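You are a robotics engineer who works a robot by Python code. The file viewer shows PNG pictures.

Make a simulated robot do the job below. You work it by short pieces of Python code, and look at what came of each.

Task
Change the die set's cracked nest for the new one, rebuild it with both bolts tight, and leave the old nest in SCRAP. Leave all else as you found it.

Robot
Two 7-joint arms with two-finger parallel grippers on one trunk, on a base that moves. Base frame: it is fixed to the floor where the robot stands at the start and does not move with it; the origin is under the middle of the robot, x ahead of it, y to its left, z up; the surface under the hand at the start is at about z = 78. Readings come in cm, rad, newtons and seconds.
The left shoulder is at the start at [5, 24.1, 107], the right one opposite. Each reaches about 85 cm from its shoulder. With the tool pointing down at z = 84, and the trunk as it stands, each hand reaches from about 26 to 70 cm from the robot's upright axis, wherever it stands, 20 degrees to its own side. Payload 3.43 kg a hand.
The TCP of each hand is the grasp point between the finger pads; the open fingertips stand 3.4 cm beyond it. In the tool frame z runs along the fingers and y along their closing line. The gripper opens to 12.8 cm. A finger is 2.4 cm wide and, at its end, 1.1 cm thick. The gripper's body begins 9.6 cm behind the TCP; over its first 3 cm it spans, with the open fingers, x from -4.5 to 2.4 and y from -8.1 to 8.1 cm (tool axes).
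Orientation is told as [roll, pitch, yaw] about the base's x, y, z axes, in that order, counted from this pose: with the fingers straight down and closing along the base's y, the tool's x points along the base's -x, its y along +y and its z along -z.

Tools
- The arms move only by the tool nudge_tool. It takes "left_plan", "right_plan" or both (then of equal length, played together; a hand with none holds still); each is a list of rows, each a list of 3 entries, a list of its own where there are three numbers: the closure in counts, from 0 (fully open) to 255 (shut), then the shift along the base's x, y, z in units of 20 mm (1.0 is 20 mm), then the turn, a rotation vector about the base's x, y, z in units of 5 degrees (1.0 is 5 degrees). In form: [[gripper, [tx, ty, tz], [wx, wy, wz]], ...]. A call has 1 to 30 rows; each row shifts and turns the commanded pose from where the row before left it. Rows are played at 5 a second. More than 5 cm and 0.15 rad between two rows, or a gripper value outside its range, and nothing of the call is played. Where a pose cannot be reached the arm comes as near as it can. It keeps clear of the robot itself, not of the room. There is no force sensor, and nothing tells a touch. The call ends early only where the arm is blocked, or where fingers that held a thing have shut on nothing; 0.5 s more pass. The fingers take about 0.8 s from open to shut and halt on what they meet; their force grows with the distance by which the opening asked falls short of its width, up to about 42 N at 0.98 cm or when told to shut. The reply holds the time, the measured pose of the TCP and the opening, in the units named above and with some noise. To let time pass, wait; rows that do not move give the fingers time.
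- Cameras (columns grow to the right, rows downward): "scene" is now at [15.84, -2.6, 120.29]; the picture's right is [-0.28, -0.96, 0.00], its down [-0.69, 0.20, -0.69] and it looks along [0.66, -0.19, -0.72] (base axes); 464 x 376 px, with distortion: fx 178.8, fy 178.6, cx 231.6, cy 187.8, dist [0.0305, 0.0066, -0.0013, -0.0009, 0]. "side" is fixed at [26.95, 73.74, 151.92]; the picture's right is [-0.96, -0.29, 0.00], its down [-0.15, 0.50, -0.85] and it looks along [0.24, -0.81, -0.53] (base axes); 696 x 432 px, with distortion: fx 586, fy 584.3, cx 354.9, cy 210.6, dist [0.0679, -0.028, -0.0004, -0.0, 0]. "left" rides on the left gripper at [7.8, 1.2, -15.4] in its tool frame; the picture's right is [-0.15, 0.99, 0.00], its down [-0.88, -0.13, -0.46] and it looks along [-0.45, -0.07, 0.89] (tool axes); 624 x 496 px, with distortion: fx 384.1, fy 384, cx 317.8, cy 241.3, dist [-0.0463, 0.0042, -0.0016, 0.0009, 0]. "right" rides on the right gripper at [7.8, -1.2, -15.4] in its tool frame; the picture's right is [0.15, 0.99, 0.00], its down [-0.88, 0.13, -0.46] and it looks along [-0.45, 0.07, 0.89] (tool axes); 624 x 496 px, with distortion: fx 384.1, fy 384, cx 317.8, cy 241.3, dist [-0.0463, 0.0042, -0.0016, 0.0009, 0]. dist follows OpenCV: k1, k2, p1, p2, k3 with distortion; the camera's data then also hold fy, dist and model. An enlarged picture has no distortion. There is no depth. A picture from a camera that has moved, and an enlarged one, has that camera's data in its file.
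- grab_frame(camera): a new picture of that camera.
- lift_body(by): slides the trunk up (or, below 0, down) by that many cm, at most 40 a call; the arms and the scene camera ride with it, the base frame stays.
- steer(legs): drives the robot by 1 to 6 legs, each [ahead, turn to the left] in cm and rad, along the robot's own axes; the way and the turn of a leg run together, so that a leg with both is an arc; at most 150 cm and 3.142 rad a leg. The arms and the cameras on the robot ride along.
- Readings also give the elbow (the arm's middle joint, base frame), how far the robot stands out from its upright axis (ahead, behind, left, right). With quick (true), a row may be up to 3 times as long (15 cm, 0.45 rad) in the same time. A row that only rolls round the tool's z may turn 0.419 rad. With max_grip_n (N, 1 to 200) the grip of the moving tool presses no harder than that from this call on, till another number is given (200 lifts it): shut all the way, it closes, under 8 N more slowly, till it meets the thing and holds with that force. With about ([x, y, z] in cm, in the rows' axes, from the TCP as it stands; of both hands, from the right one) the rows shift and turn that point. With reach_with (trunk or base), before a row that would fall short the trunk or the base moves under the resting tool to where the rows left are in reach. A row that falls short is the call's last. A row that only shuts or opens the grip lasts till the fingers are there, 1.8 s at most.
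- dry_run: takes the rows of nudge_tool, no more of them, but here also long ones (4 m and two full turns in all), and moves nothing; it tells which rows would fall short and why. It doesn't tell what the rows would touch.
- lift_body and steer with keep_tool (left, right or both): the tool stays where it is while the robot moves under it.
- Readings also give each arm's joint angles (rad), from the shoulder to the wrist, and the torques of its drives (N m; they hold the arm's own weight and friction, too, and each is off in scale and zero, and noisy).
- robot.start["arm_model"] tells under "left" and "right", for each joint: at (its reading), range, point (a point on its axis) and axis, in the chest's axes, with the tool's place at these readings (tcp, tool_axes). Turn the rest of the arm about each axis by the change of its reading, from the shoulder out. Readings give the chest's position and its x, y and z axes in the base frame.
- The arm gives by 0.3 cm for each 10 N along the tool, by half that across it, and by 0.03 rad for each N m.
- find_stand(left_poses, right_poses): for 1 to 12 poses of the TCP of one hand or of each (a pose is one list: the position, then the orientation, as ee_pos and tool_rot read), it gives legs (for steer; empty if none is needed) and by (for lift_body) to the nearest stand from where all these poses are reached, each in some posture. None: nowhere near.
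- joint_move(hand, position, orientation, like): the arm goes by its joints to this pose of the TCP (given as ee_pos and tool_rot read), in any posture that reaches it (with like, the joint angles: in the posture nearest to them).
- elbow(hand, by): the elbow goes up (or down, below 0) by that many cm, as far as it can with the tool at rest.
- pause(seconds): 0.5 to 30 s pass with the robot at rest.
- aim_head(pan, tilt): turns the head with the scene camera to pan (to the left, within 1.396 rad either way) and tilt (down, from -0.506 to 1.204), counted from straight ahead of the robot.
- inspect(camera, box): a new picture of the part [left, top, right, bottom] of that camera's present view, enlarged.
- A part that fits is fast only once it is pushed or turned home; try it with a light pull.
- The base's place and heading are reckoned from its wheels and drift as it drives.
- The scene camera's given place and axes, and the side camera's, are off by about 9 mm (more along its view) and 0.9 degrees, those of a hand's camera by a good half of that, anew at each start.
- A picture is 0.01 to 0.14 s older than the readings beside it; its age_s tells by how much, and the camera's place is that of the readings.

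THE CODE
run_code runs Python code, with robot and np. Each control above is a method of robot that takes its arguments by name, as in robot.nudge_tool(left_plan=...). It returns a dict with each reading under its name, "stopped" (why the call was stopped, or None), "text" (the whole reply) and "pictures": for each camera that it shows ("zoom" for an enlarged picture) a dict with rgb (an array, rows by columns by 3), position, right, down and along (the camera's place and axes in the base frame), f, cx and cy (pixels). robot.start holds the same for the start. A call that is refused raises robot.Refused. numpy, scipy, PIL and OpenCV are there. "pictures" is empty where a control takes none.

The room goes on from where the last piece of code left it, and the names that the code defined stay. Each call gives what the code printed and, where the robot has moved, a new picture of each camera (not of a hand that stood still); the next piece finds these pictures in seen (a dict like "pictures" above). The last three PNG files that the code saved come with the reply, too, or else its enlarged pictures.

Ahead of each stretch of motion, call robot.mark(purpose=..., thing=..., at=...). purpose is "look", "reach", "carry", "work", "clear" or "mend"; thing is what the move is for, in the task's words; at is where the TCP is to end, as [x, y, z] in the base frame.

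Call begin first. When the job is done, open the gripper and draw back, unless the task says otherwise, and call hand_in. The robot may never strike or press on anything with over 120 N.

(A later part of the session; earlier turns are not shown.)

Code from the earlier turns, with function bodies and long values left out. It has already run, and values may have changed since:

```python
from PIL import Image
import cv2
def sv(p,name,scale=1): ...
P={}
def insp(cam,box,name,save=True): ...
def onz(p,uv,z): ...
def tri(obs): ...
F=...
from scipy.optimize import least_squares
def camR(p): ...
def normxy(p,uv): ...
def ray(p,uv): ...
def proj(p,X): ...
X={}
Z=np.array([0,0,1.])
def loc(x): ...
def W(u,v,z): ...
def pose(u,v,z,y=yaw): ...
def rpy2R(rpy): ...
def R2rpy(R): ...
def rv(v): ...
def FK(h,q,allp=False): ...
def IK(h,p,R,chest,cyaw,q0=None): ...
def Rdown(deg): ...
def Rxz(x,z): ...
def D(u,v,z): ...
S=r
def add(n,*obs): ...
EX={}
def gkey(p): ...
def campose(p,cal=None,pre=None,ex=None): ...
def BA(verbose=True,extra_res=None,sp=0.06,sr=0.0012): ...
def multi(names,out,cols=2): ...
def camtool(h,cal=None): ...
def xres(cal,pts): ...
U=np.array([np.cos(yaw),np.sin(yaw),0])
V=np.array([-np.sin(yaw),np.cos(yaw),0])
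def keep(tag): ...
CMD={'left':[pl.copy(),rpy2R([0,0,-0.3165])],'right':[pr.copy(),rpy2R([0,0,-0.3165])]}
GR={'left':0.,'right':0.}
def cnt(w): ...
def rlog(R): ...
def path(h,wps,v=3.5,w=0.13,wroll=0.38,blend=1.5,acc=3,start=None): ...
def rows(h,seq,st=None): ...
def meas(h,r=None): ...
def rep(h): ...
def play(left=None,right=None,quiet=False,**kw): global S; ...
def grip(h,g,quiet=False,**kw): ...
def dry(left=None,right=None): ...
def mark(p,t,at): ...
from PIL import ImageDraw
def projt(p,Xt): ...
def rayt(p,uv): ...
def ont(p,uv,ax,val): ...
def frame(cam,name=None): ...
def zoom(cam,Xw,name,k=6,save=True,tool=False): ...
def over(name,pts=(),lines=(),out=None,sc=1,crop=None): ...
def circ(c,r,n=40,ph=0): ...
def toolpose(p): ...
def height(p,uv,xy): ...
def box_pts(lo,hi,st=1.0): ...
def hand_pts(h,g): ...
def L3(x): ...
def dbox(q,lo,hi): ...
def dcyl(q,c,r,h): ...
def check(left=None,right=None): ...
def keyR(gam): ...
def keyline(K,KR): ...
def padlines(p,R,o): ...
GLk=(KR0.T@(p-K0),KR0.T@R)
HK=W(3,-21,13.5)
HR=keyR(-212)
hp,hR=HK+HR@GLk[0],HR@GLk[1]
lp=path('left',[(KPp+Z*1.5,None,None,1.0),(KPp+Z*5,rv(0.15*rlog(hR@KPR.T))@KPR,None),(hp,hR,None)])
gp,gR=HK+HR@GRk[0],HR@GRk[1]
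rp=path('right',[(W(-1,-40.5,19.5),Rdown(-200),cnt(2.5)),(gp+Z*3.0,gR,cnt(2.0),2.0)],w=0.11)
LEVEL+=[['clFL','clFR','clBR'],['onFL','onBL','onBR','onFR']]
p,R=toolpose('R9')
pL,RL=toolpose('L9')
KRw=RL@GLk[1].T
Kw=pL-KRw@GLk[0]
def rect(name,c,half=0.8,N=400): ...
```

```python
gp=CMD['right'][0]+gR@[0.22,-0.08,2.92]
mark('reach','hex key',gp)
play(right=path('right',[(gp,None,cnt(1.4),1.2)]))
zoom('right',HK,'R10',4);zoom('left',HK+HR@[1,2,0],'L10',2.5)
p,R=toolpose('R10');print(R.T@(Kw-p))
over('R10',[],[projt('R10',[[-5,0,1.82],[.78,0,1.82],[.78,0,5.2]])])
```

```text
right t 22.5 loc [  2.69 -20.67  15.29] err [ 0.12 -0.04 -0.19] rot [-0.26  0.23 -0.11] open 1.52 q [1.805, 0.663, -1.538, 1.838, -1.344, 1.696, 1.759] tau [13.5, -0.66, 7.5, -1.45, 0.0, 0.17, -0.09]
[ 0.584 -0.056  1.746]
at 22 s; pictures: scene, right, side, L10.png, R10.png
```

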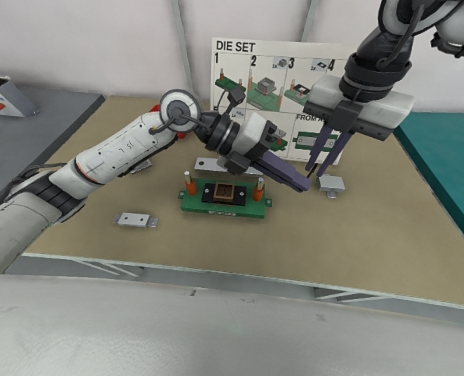

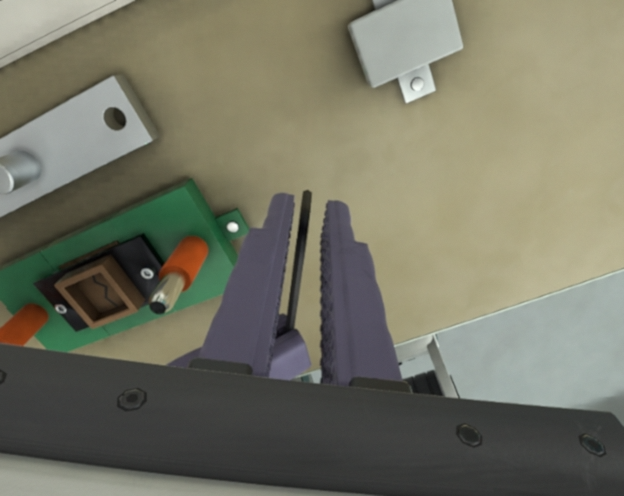

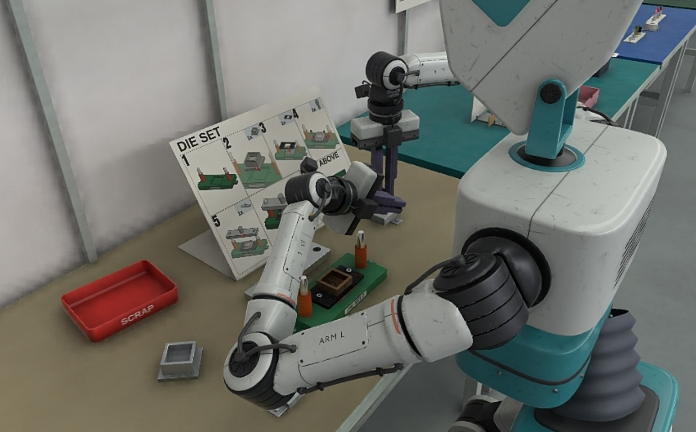

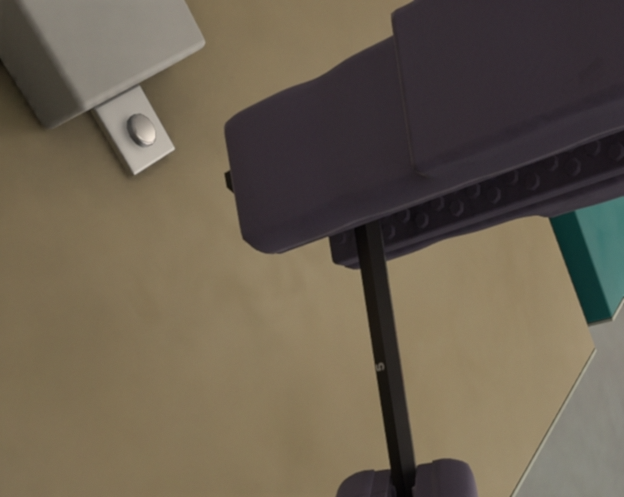

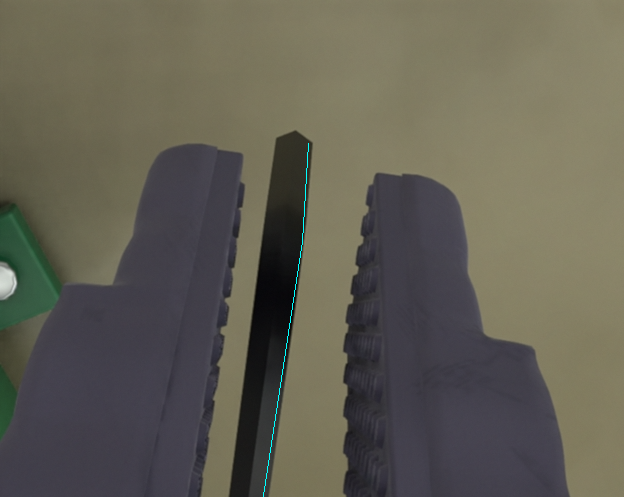

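```python
gp=CMD['right'][0]+gR@[0,-0.17,0]
play(right=[(gp,gR,GR['right']),(gp,gR,255)])
HAND={h:(CMD[h][0].copy(),CMD[h][1].copy()) for h in CMD}
zoom('right',HK,'R11',6)
assert 0.25<S['right_opening']<0.6
mark('clear','hex key',CMD['left'][0])
grip('left',cnt(1.8))
zoom('right',HK,'R12',6);zoom('left',HK+HR@[1,2,0],'L12',2.5)
for n in('R11','R12'): over(n,[],[projt(n,[[-5,0,1.82],[.78,0,1.82],[.78,0,5.2]])])
```

```text
right t 23.3 loc [  2.69 -20.5   15.2 ] err [ 0.03 -0.01 -0.28] rot [-0.16  0.17 -0.11] open 0.43 q [1.803, 0.658, -1.538, 1.834, -1.346, 1.695, 1.759] tau [13.07, -0.53, 7.33, -1.0, 0.03, 0.13, -0.01]
left t 23.9 loc [ -3.03 -14.47  15.01] err [-0.03  0.1   0.15] rot [ 0.22  0.01 -0.09] open 1.8 q [0.969, 0.471, -0.944, 1.944, -1.461, 1.079, 0.827] tau [9.41, -0.31, 8.64, 2.23, 0.3, -0.77, -0.03]
at 24 s; pictures: scene, right, left, side, L12.png, R11.png, R12.png
```

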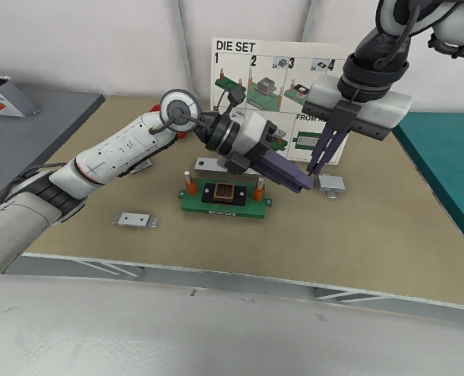

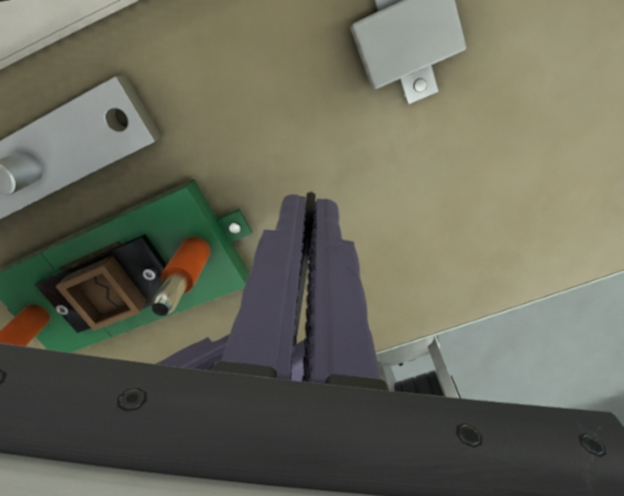

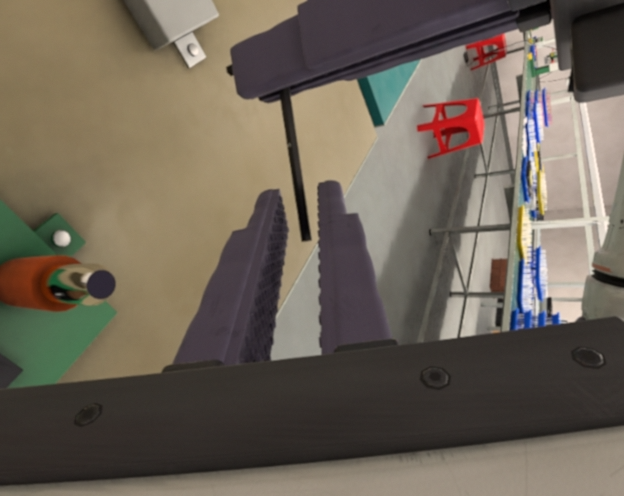

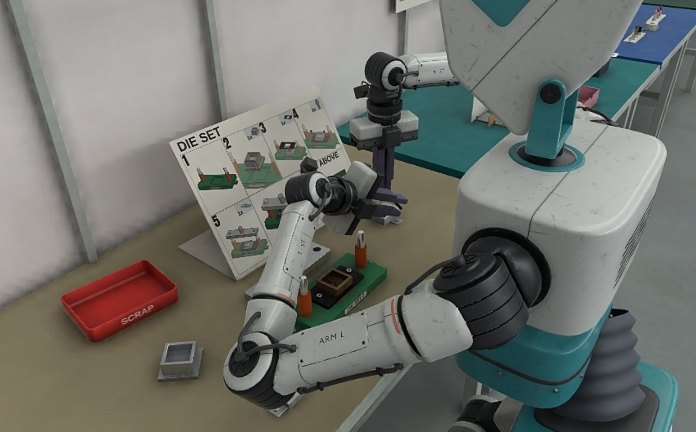

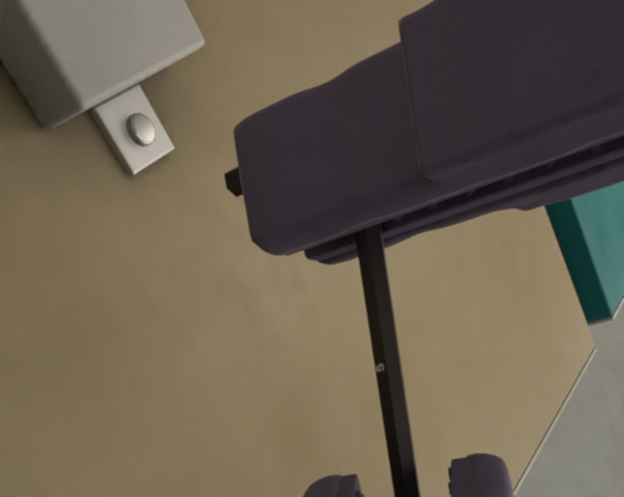

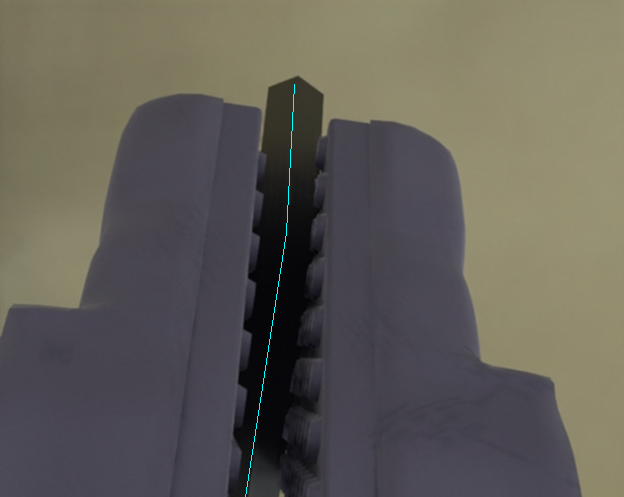

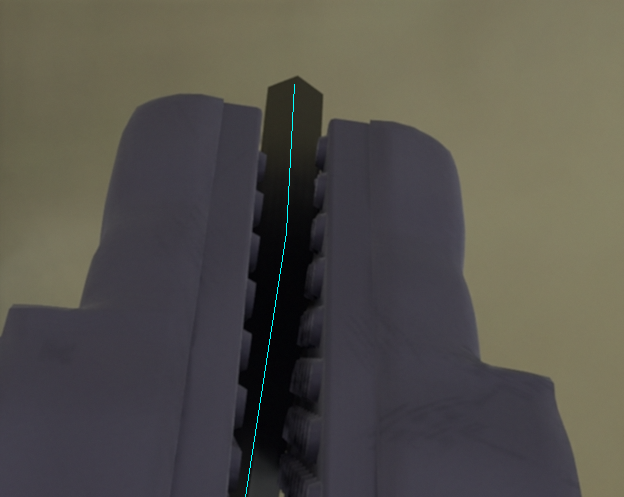

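```python
p,R=toolpose('R12')
tc=ont('R12',(297,76),2,5.1);print(tc)
TIP=np.array([tc[0]-0.29,0.0,5.1])
_hp=hand_pts;HELD={'right':np.r_[box_pts([TIP[0]-.29,-.25,1.5],[TIP[0]+.29,.25,5.1],.4),box_pts([TIP[0]-9.2,-.25,1.45],[TIP[0],.25,2.05],.4)]}
def hand_pts(h,g):
    f,b=_hp(h,g)
    return (np.r_[f,HELD[h]] if h in HELD else f),b
def keyat(b,h,deg):
    R=Rdown(deg);return np.array(b)+Z*h-R@TIP,R
BR,BL=X['boltR'].copy(),X['boltL'].copy()
LW=(W(-6,26,13),Rdown(-55))
p0,R0=CMD['left']
lp=path('left',[(p0-R0[:,2]*3.5,None,cnt(2),2.0),(W(-3,6,17),Rdown(70),cnt(2.2)),(W(-6,26,14),Rdown(0),cnt(2.2))],w=0.145)
kp,kR=keyat(BR,0.7,-242)
rp=[(CMD['right'][0],CMD['right'][1],255)]*9+path('right',[(W(3.2,-10,16.8),Rdown(-228),255,2.5),(kp+Z*6+U*.5,kR,255,2.5),(kp+Z*1.5,kR,255,2),(kp,kR,255,0.8)])
check(lp,rp);dry(lp,rp);print(len(lp),len(rp))
```

```text
[0.902 0.007 5.1  ]
clear 25 {'hands': (0.52, 0), 'lf-pins': (2.82, 16), 'rf-pins': (1.52, 15), 'rf-nest': (1.1, 24), 'rf-base': (2.13, 21)}
25 rows: every row is in reach
25 22
at 24 s; pictures: scene, side
```

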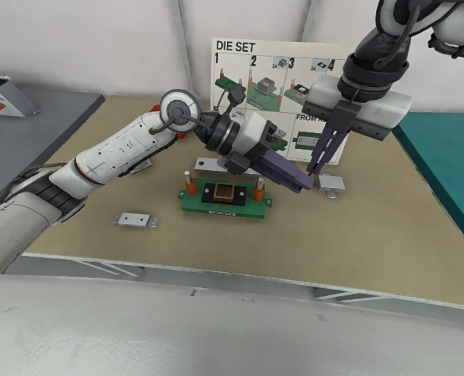

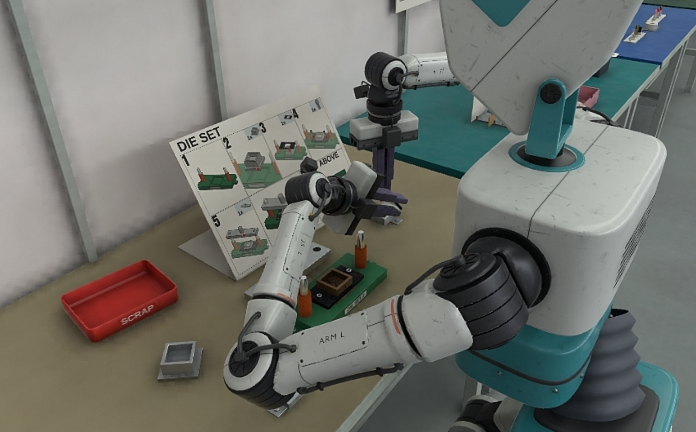

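```python
lp=path('left',[(p0-R0[:,2]*3.5,None,cnt(2),2.0),(W(-3,10,17),Rdown(70),cnt(2.2)),(W(-6,26,14),Rdown(-40),cnt(2.2))],w=0.147)
rp=[(CMD['right'][0],CMD['right'][1],255)]*14+path('right',[(W(3.2,-10,16.8),Rdown(-228),255,2.5),(kp+Z*6+U*.5,kR,255,2.5),(kp+Z*1.5,kR,255,2),(kp,kR,255,0.8)])
check(lp[4:],rp[4:]);print(len(lp),len(rp));dry(lp,rp)
mark('carry','hex key to right bolt',kp)
play(lp,rp)
def boltviews(b,tag,cams=('right','left','side','scene')):
    ns=[]
    for c in cams:
        n=c+tag;zoom(c,b+Z*0.3,n,8 if c!='scene' else 10,False);ns.append(n)
    ims=[Image.fromarray(P[n]['rgb']) for n in ns];M=Image.new('RGB',(1400,1000 if len(ns)>2 else 500))
    for k,i in enumerate(ims): M.paste(i,((k%2)*700,(k//2)*500))
    M.save('bv.png')
boltviews(BR,'13')
```

```text
clear 25 {'hands': (5.08, 0), 'rf-pins': (1.52, 16), 'rf-nest': (1.1, 24), 'rf-base': (2.13, 22)}
29 27
29 rows: every row is in reach
left t 30.2 loc [-5.84 26.17 13.98] err [ 0.16  0.17 -0.02] rot [ 0.04 -0.04  0.02] open 2.11 q [1.522, 1.297, -1.196, 2.18, -1.391, 1.847, -2.939] tau [6.55, -0.21, 7.47, -0.29, -0.04, 0.11, 0.0]
right t 30.2 loc [-0.35 -4.07  9.07] err [-0.09  0.12 -0.21] rot [ 0.15 -0.05 -0.07] open 0.43 q [1.763, 0.187, -1.662, 1.689, -1.389, 1.492, 2.576] tau [13.84, 0.85, 7.56, -0.96, -0.01, 0.04, -0.04]
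at 30 s; pictures: scene, right, left, side, bv.png
```

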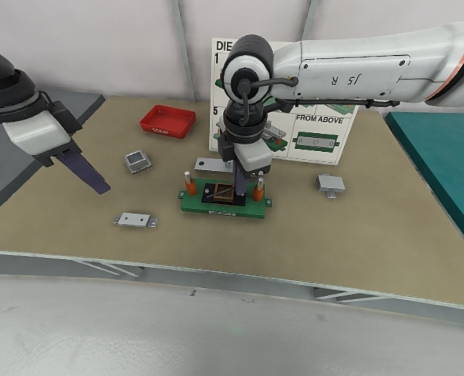

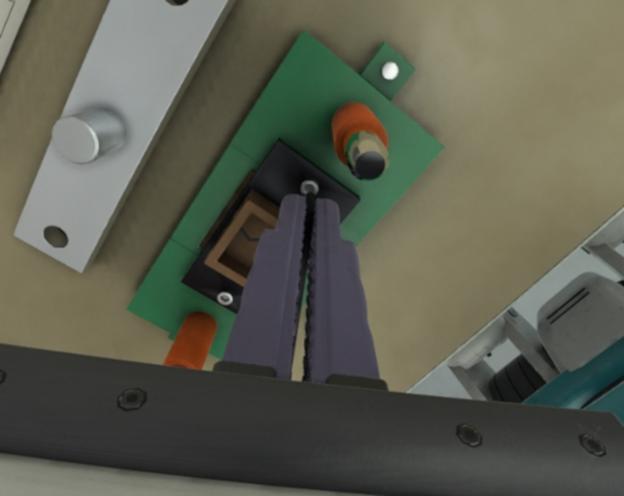

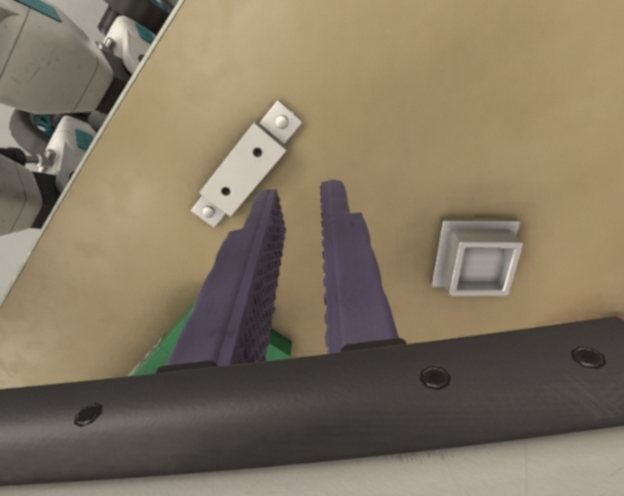

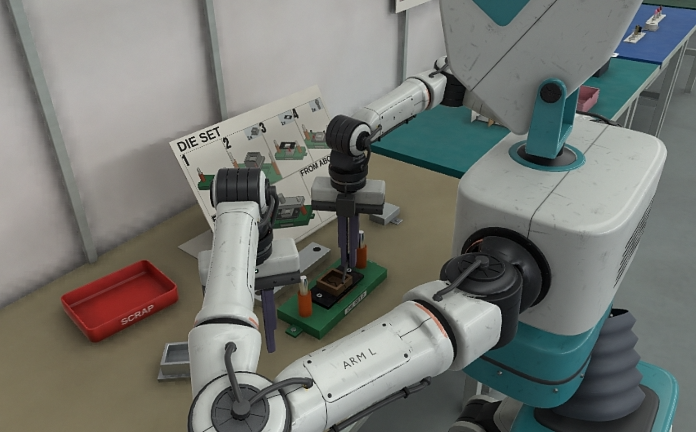

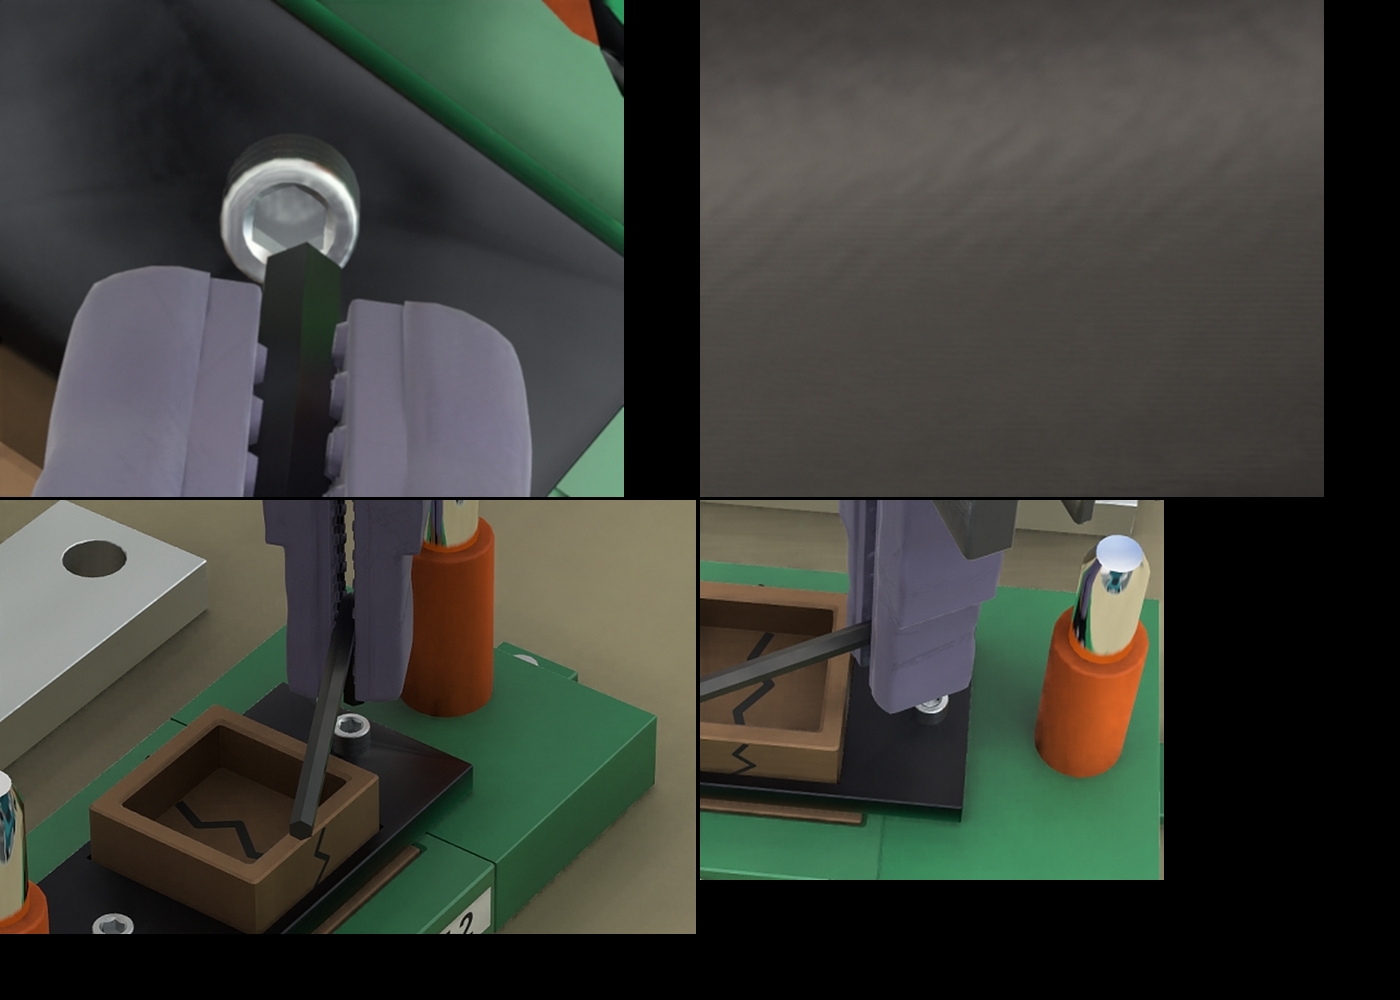

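```python
from scipy.ndimage import map_coordinates, gaussian_filter
def fitcirc(name,c,r,search=0.12,arc=None,it=3,sign=0,show=False):
    """fit a horizontal circle's centre (at the height of c) to colour edges; returns centre,radius,pixel"""
    im=gaussian_filter(P[name]['rgb'].astype(float),(1,1,0));c=np.array(c,float);c0=c.copy()
    an=np.linspace(0,2*np.pi,72,endpoint=False) if arc is None else np.radians(np.linspace(*arc,60))
    dirs=np.outer(np.cos(an),U)+np.outer(np.sin(an),V)
    def samp(Q):
        q=proj(name,Q.reshape(-1,3));return np.stack([map_coordinates(im[...,k],[q[:,1],q[:,0]],order=1,mode='nearest') for k in range(3)],-1).reshape(Q.shape[:-1]+(3,))
    def strength(a,b): return np.linalg.norm(a-b,axis=-1) if sign==0 else np.maximum(sign*(a-b).sum(-1),0)
    g=np.arange(-search*2.5,search*2.5+1e-6,0.015);off=(g[:,None,None]*U+g[None,:,None]*V).reshape(-1,1,3)
    sc=np.sqrt(strength(samp(c+off+dirs*(r-.025)),samp(c+off+dirs*(r+.025)))).sum(1);c=c+off[sc.argmax(),0]
    for s in(0.06,0.04):
        rr=r+np.linspace(-s,s,41);Q=c+dirs[:,None]*rr[None,:,None];I=samp(Q)
        G=strength(I[:,:-2],I[:,2:]);k=G.argmax(1);re=rr[k+1];w=np.minimum(G.max(1)/np.median(G.max(1)),1)
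        so=least_squares(lambda x:w*(x[0]*np.cos(an)+x[1]*np.sin(an)+x[2]-re),[0,0,r],loss='cauchy',f_scale=0.005)
        c=c+so.x[0]*U+so.x[1]*V;r=so.x[2]
    return c,r,proj(name,c),float(np.mean(abs(so.fun)<0.01))
keep('v13')
zoom('right',BL,'R13L',6,False);zoom('right',X['pinR'],'R13p',6,False);zoom('right',X['tabR'],'R13t',6,False)
zoom('left',(X['holeL']+X['holeR'])/2,'L13h',4,False);zoom('left',(X['nTa']+X['nTc'])/2,'L13n',5,False)
for n,k,r0,sg in(('right13','boltR',.49,1),('R13L','boltL',.49,1),('R13p','pinR',.48,0),('R13t','tabR',.48,1),('side13','boltR',.49,1),('L13h','holeL',.33,-1),('L13h','holeR',.33,-1)):
    c,r,uv,q=fitcirc(n,X[k],r0,sign=sg);print(n,k,loc(c),round(r,3),uv,q);add(k,(n,tuple(uv)))
    over(n,[uv],[proj(n,circ(c,r))],out='o_'+n)
def tile(fs,out,cols=2):
    ims=[Image.open(f+'.png') for f in fs];w=max(i.width for i in ims);h=max(i.height for i in ims)
    M=Image.new('RGB',(w*cols,h*((len(ims)+cols-1)//cols)))
    for k,i in enumerate(ims): M.paste(i,((k%cols)*w,(k//cols)*h))
    M.save(out)
tile(['o_right13','o_R13L','o_R13p','o_R13t'],'a.png');sv(P['L13n'],'b.png')
over('side13',crop=(290,150,410,270),sc=6,out='c')
```

```text
right13 boltR [ 0.2  -4.67  3.48] 0.479 [288.538 224.135] 0.9583333333333334
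R13L boltL [0.21 4.65 3.48] 0.483 [300.62  240.759] 1.0
R13p pinR [ 0.21 -8.75 10.27] 0.54 [281.911 237.264] 0.9583333333333334
R13t tabR [  0.18 -12.12   0.78] 0.445 [289.884 247.369] 0.5555555555555556
side13 boltR [ 0.02 -4.74  3.48] 0.479 [350.274 225.238] 0.5416666666666666
L13h holeL [-8.88 24.06  1.08] 0.361 [387.793 164.443] 0.8194444444444444
L13h holeR [-8.89 20.11  1.08] 0.358 [261.991 318.788] 0.8333333333333334
at 30 s; pictures: a.png, b.png, c.png
```

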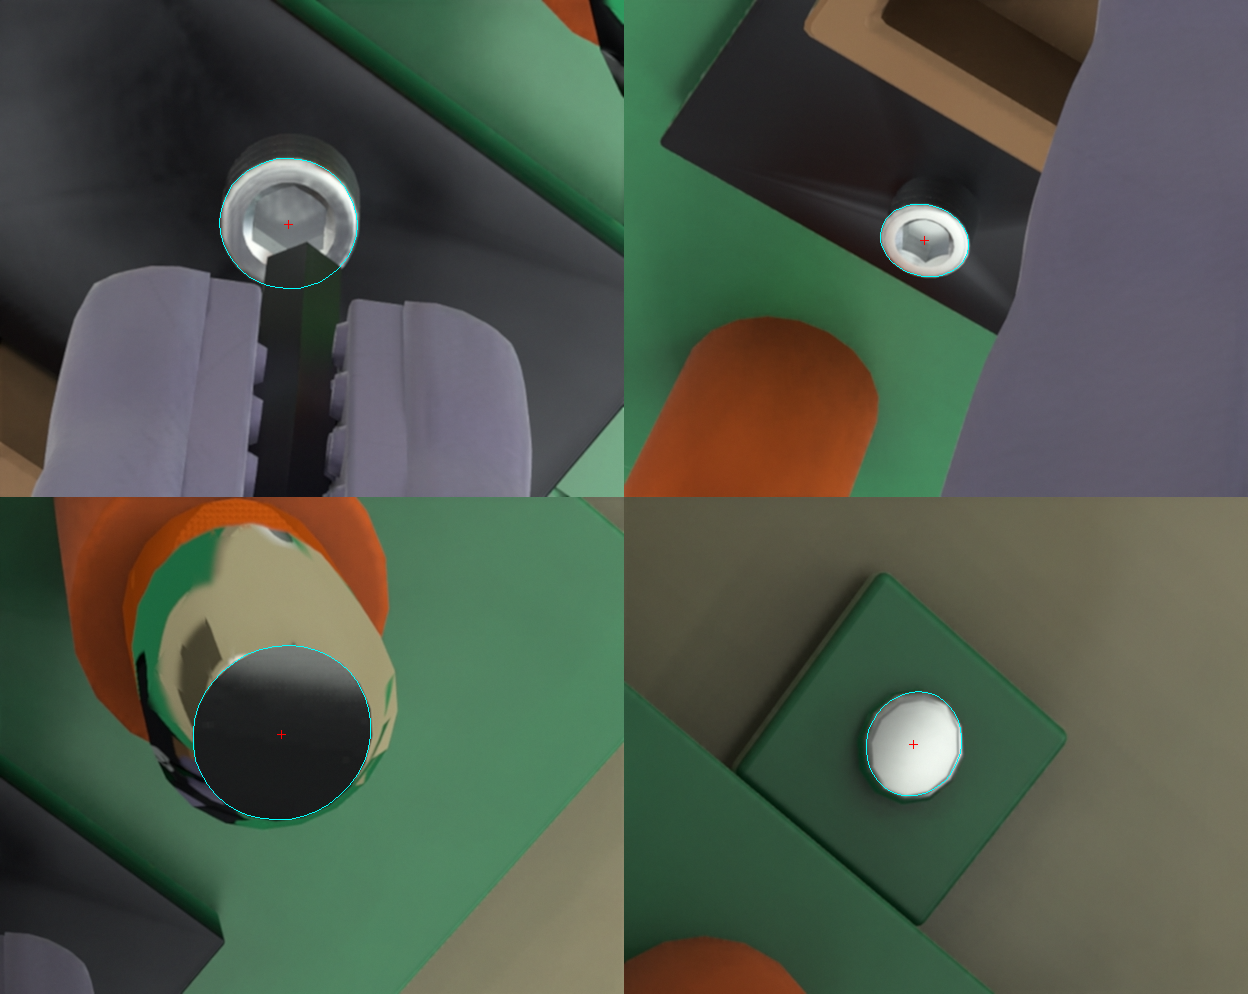

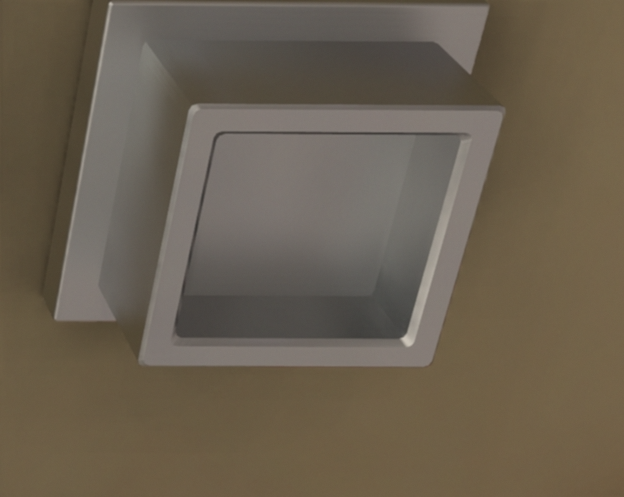

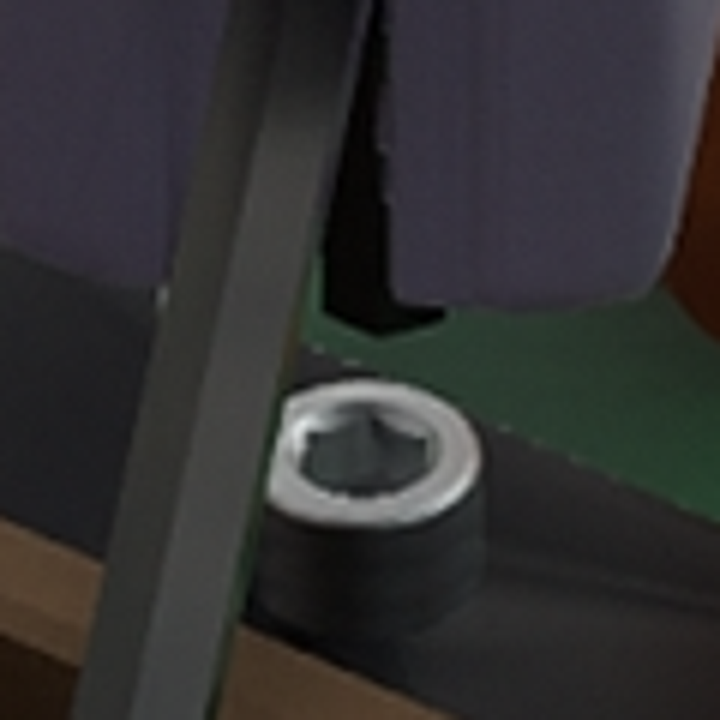

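```python
add('nTa',('L13n',(188,103)));add('nTd',('L13n',(507,106)));add('nTb',('L13n',(139,365)));add('nTc',('L13n',(431,367)));add('nFa',('L13n',(110,1)));add('nFd',('L13n',(490,3)));add('nFb',('L13n',(55,321)))
BA(['pinL','pinR','baseFLbot','boltL','boltR','holeL','holeR','nTa','nTb','nTc','nTd'],xres,sp=0.1,sr=0.002)
p,R=toolpose('right13');print('R',loc(p),loc(CMD['right'][0]),np.degrees(rlog(R@CMD['right'][1].T)))
BR,BL=X['boltR'].copy(),X['boltL'].copy()
o1=np.array(F['boltR'][-2][1])-proj('right13',BR);o2=np.array(F['boltR'][-1][1])-proj('side13',BR);print(o1,o2)
so=least_squares(lambda t:np.r_[proj('right13',p+R@(t+[.289,0,0]))+o1-(307,242),proj('side13',p+R@(t-[.289,0,0]))+o2-(353.0,205.9)],TIP);print('tip',so.x,so.fun)
print('bolt in tool',R.T@(BR-p))
im=np.hstack([rect('right13',BR,0.6,500),rect('R13L',BL,0.6,500)]);im=Image.fromarray(im);d=ImageDraw.Draw(im)
for ox in(0,500):
    for a in np.radians(np.arange(0,360,60)-2): d.line([ox+249.5-np.sin(a)*140,249.5-np.cos(a)*140,ox+249.5-np.sin(a)*240,249.5-np.cos(a)*240],fill=(255,0,0))
im.save('a.png')
```

```text
cost 107.5 pre [0.049 0.034 0.002]
scene [-0.64 -0.22 -2.29] [-0.34  0.06 -0.1 ] sd [0.11 0.11 0.09] [0.12 0.11 0.1 ]
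side [ 0.29 -0.03 -0.11] [ 0.12 -0.17  0.03] sd [0.17 0.16 0.19] [0.08 0.08 0.08]
left [0.66 0.22 0.9 ] [0.1  0.23 0.44] sd [0.03 0.04 0.03] [0.1  0.09 0.07]
right [ 0.55 -0.32  0.59] [ 0.22 -0.15 -0.24] sd [0.04 0.04 0.03] [0.1  0.09 0.07]
  big baseFRtop L0a [-2.   1.7]
  big keyTip D1a [-3. -1.]
  big rtabR D1a [-0.5  2.5]
  big clFR D9b [-2.6  1.1]
boltL [57.65 -5.07 81.56] [0.07 4.68 3.44] [0.04 0.05 0.06]
boltR [ 54.65 -13.96  81.56] [ 0.05 -4.71  3.44] [0.04 0.04 0.06]
baseFLbot [54.92  2.4  78.07] [-4.9  10.9  -0.05] [0.05 0.05 0.06]
holeR [54.02 12.23 79.14] [-8.87 19.93  1.02] [0.06 0.06 0.06]
holeL [55.29 16.01 79.15] [-8.86 23.92  1.03] [0.06 0.06 0.06]
nTa [71.71 16.03 81.17] [ 6.7  29.15  3.05] [0.07 0.07 0.07]
nTb [73.61 11.51 81.17] [ 9.93 25.47  3.05] [0.07 0.07 0.07]
nTc [78.15 13.39 81.2 ] [13.63 28.69  3.08] [0.08 0.07 0.07]
nTd [76.32 17.93 81.17] [10.47 32.42  3.05] [0.08 0.08 0.07]
pinR [ 53.35 -17.83  88.35] [ 0.04 -8.79 10.23] [0.03 0.04 0.05]
pinL [58.92 -1.24 88.35] [ 0.05  8.71 10.23] [0.04 0.05 0.05]
R [-0.42 -4.09  9.25] [-0.27 -4.19  9.28] [ 0.071 -0.049 -0.053]
[-0.247  0.331] [ 0.497 -0.364]
tip [0.684 0.001 4.925] [ 0.065  0.001 -0.236 -0.003]
bolt in tool [ 0.77  -0.119  5.812]
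at 30 s; pictures: a.png
```

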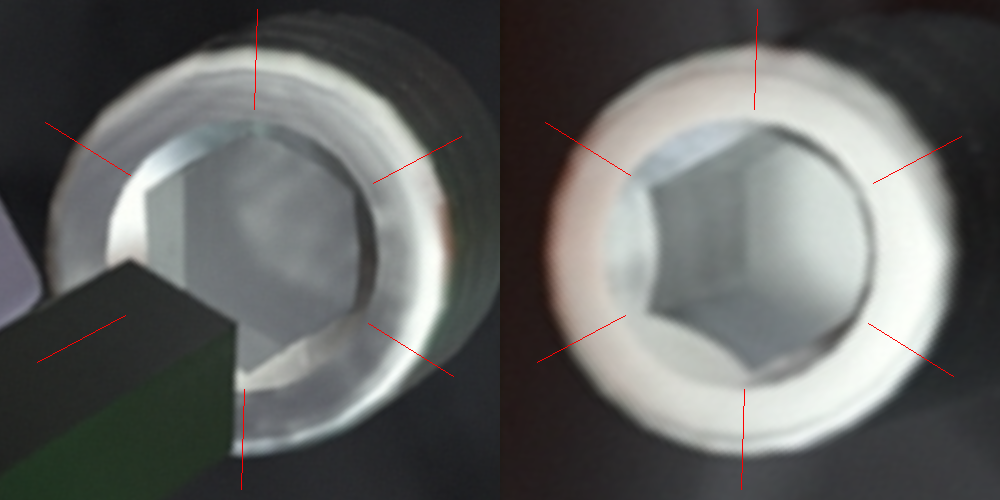

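```python
TIP=np.array([0.684,0,4.925])
def tipcmd(): return CMD['right'][0]+CMD['right'][1]@TIP
def tippose(t,deg): R=Rdown(deg);return t-R@TIP,R
def pnp(cam,feats,tag,verbose=True):
    ob=[]
    for k,r0,sg in feats:
        x=X[k];n=f'{cam}{tag}{k}';zoom(cam,x,n,6,False);c,r,uv,q=fitcirc(n,x,r0,sign=sg)
        if q>0.35 and abs(r-r0)<0.03: ob.append((n,x,uv,k))
        else: print('skip',k,r,q)
    g=gkey(P[ob[0][0]])
    def f(e):
        EX[g]=e;return np.r_[np.concatenate([(proj(n,x)-uv)/0.8 for n,x,uv,k in ob]),e/([.12]*3+[.002]*3)]
    so=least_squares(f,np.zeros(6),x_scale=[.1]*3+[.002]*3);f(so.x)
    p,R=toolpose(ob[0][0]);d=p-CMD[cam][0]
    if verbose: print('pnp',cam,loc(p),'vs cmd',np.round([d@U,d@V,d[2]],3),np.degrees(rlog(R@CMD[cam][1].T)).round(2),'res',np.abs(so.fun[:-6]).max().round(1))
    return p,R,{k:(n,uv) for n,x,uv,k in ob}
FR=[('boltR',.48,1),('boltL',.48,1),('pinR',.54,0),('tabR',.45,1)]
FL=[('boltL',.48,1),('boltR',.48,1),('pinL',.54,0),('tabL',.45,1)]
t=tipcmd()+CMD['right'][1]@[0.086,-0.119,0.887-0.18]
mark('work','hex key in right bolt',tippose(t-Z*.5,-240)[0])
play(right=path('right',[tippose(t,-240)+(255,0.4)]))
p,R,ob=pnp('right',FR,'14');print('bolt-tip',R.T@(BR-p)-TIP)
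boltviews(BR,'14',('right','side'))
```

```text
right t 31.3 loc [-0.38 -4.2   8.28] err [-0.24  0.02 -0.3 ] rot [ 0.08 -0.02 -0.18] open 0.43 q [1.751, 0.188, -1.669, 1.688, -1.401, 1.485, 2.541] tau [13.6, 1.18, 7.25, -0.61, -0.07, -0.03, 0.02]
pnp right [-0.25 -4.15  8.67] vs cmd [-0.11   0.068  0.095] [-0.03 -0.12 -0.1 ] res 1.4
bolt-tip [-0.063  0.029  0.311]
at 31 s; pictures: scene, right, side, bv.png
```

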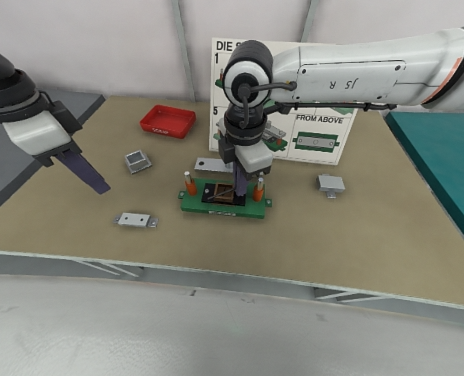

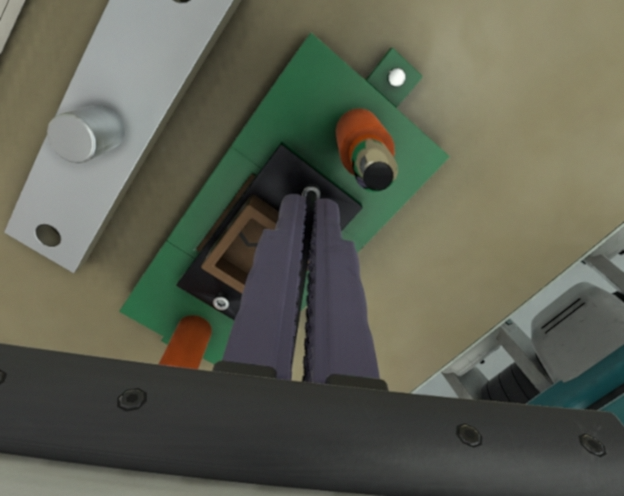

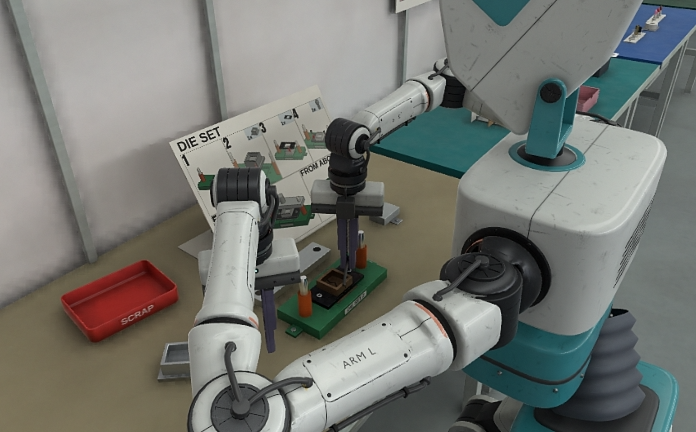

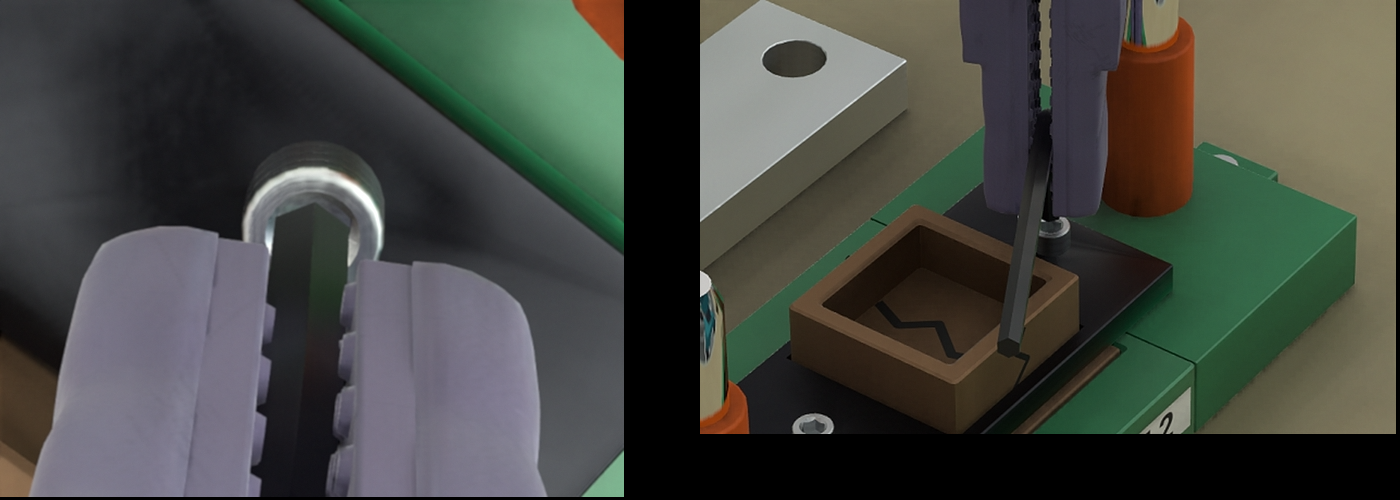

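```python
def hexa(p,R,z=None,r=.289): return np.array([p+R@([TIP[0]+r*np.cos(a),r*np.sin(a),TIP[2] if z is None else z]) for a in np.radians(np.arange(0,361,60))])
over('side14',[],[proj('side14',hexa(p,R))+o2,proj('side14',circ(BR,.48))+o2],crop=(300,175,400,265),sc=7,out='a')
over('right14',[],[proj('right14',hexa(p,R)),proj('right14',circ(BR,.48)),proj('right14',circ(BR,.32))],crop=(220,130,410,320),sc=4,out='b')
over('side14',[],[],crop=(300,175,400,265),sc=7,out='c')
```

```text
at 31 s; pictures: a.png, b.png, c.png
```

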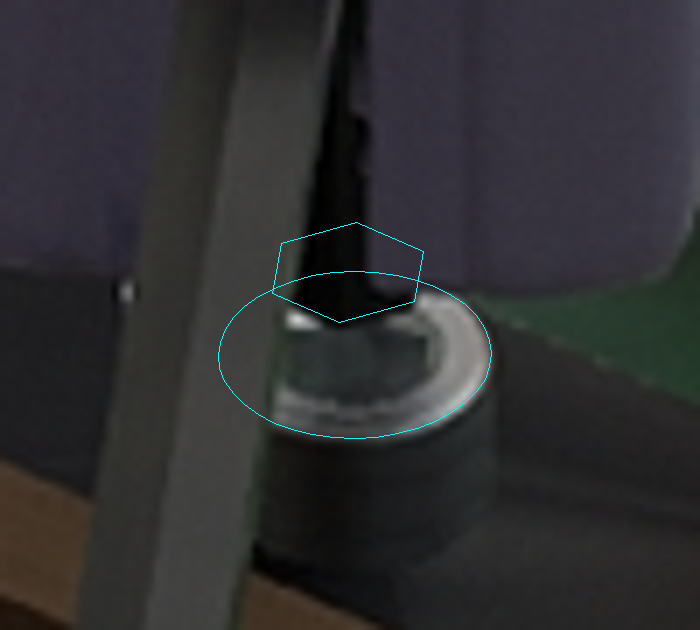

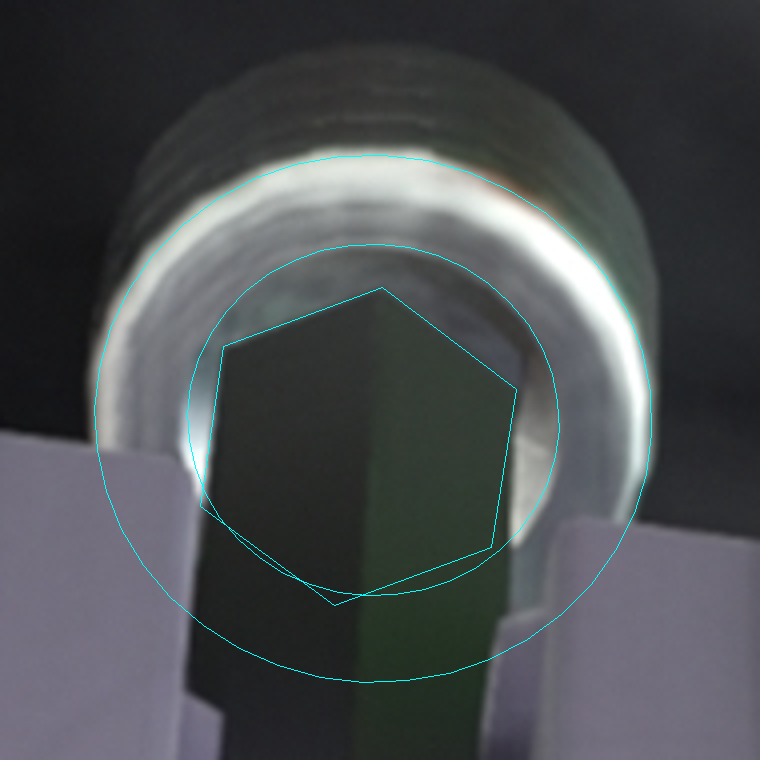

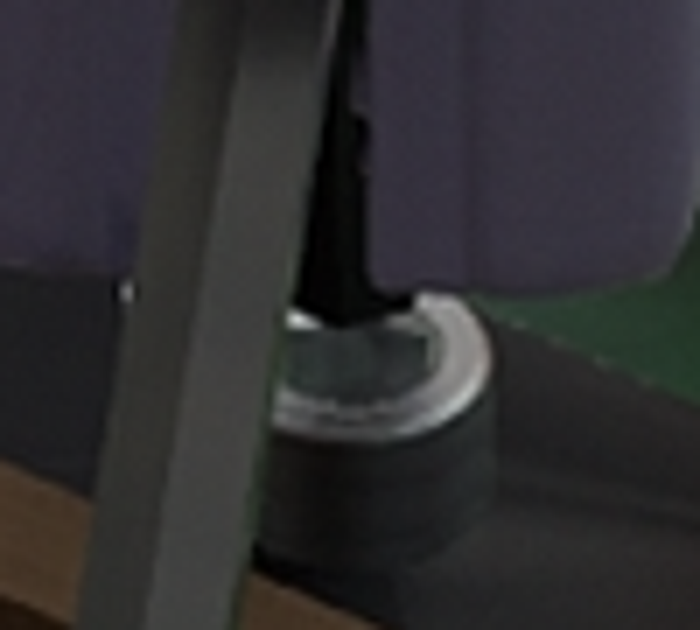

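```python
t=tipcmd()+CMD['right'][1]@[-0.055,0.028,0]
play(right=path('right',[tippose(t-Z*0.1,-240)+(255,0.1),tippose(t-Z*0.78,-240)+(255,0.2)]))
p,R,ob=pnp('right',FR,'15');print('bolt-tip',R.T@(BR-p)-TIP)
boltviews(BR,'15',('right','side'))
```

```text
right t 32.8 loc [-0.29 -4.08  7.84] err [-0.09  0.11  0.04] rot [ 0.11 -0.07 -0.3 ] open 0.43 q [1.742, 0.188, -1.677, 1.689, -1.414, 1.475, 2.545] tau [11.89, 1.45, 5.79, -0.43, -0.28, 0.24, -0.07]
pnp right [-0.29 -4.12  8.04] vs cmd [-0.102  0.065  0.242] [-0.03 -0.23 -0.15] res 1.5
bolt-tip [-0.015  0.012 -0.322]
at 33 s; pictures: scene, right, side, bv.png
```

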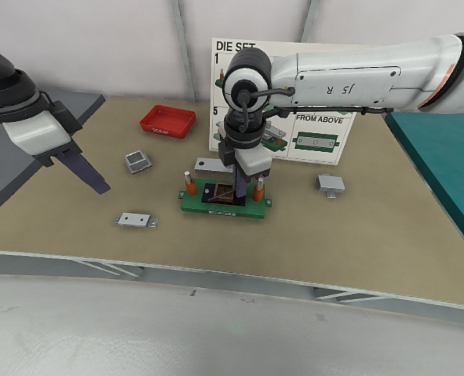

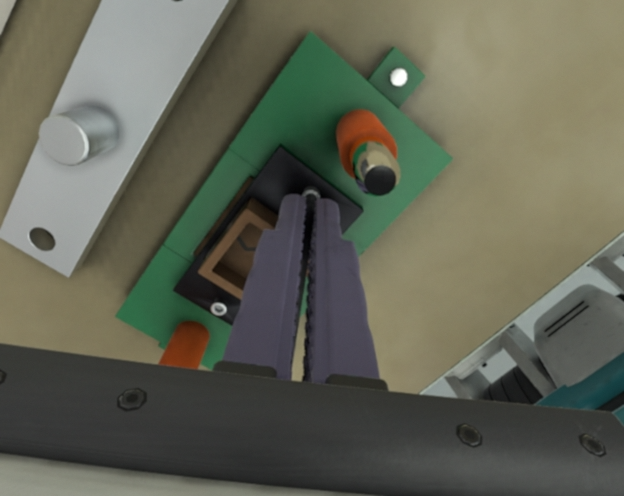

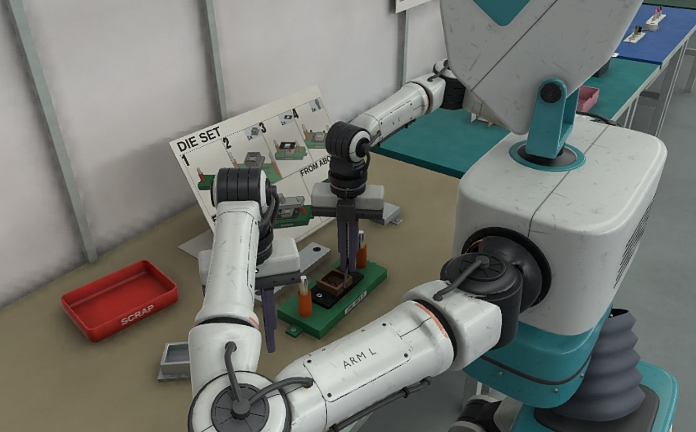

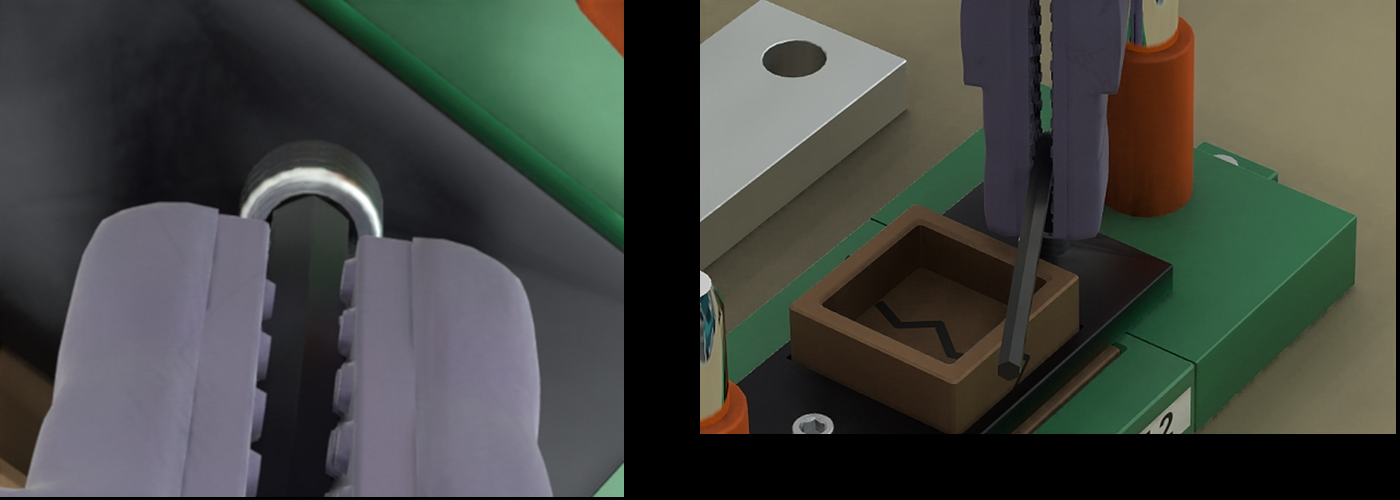

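```python
def turn(t,a0,a1,step=5,rise=0):
    n=int(np.ceil(abs(a1-a0)/step));return [tippose(t+Z*rise*k/n,a0+(a1-a0)*k/n)+(255,) for k in range(1,n+1)]
t=tipcmd()
mark('work','right bolt',tippose(t,-140)[0])
play(right=turn(t,-240,-228,4))
boltviews(BR,'16',('right','side'))
```

```text
right t 33.8 loc [-0.31 -4.25  7.72] err [-0.    0.02 -0.08] rot [-0.09 -0.08  0.02] open 0.43 q [1.735, 0.188, -1.669, 1.695, -1.421, 1.485, 2.339] tau [11.38, 0.42, 5.95, -0.86, -0.46, -0.18, -0.1]
at 34 s; pictures: scene, right, side, bv.png
```

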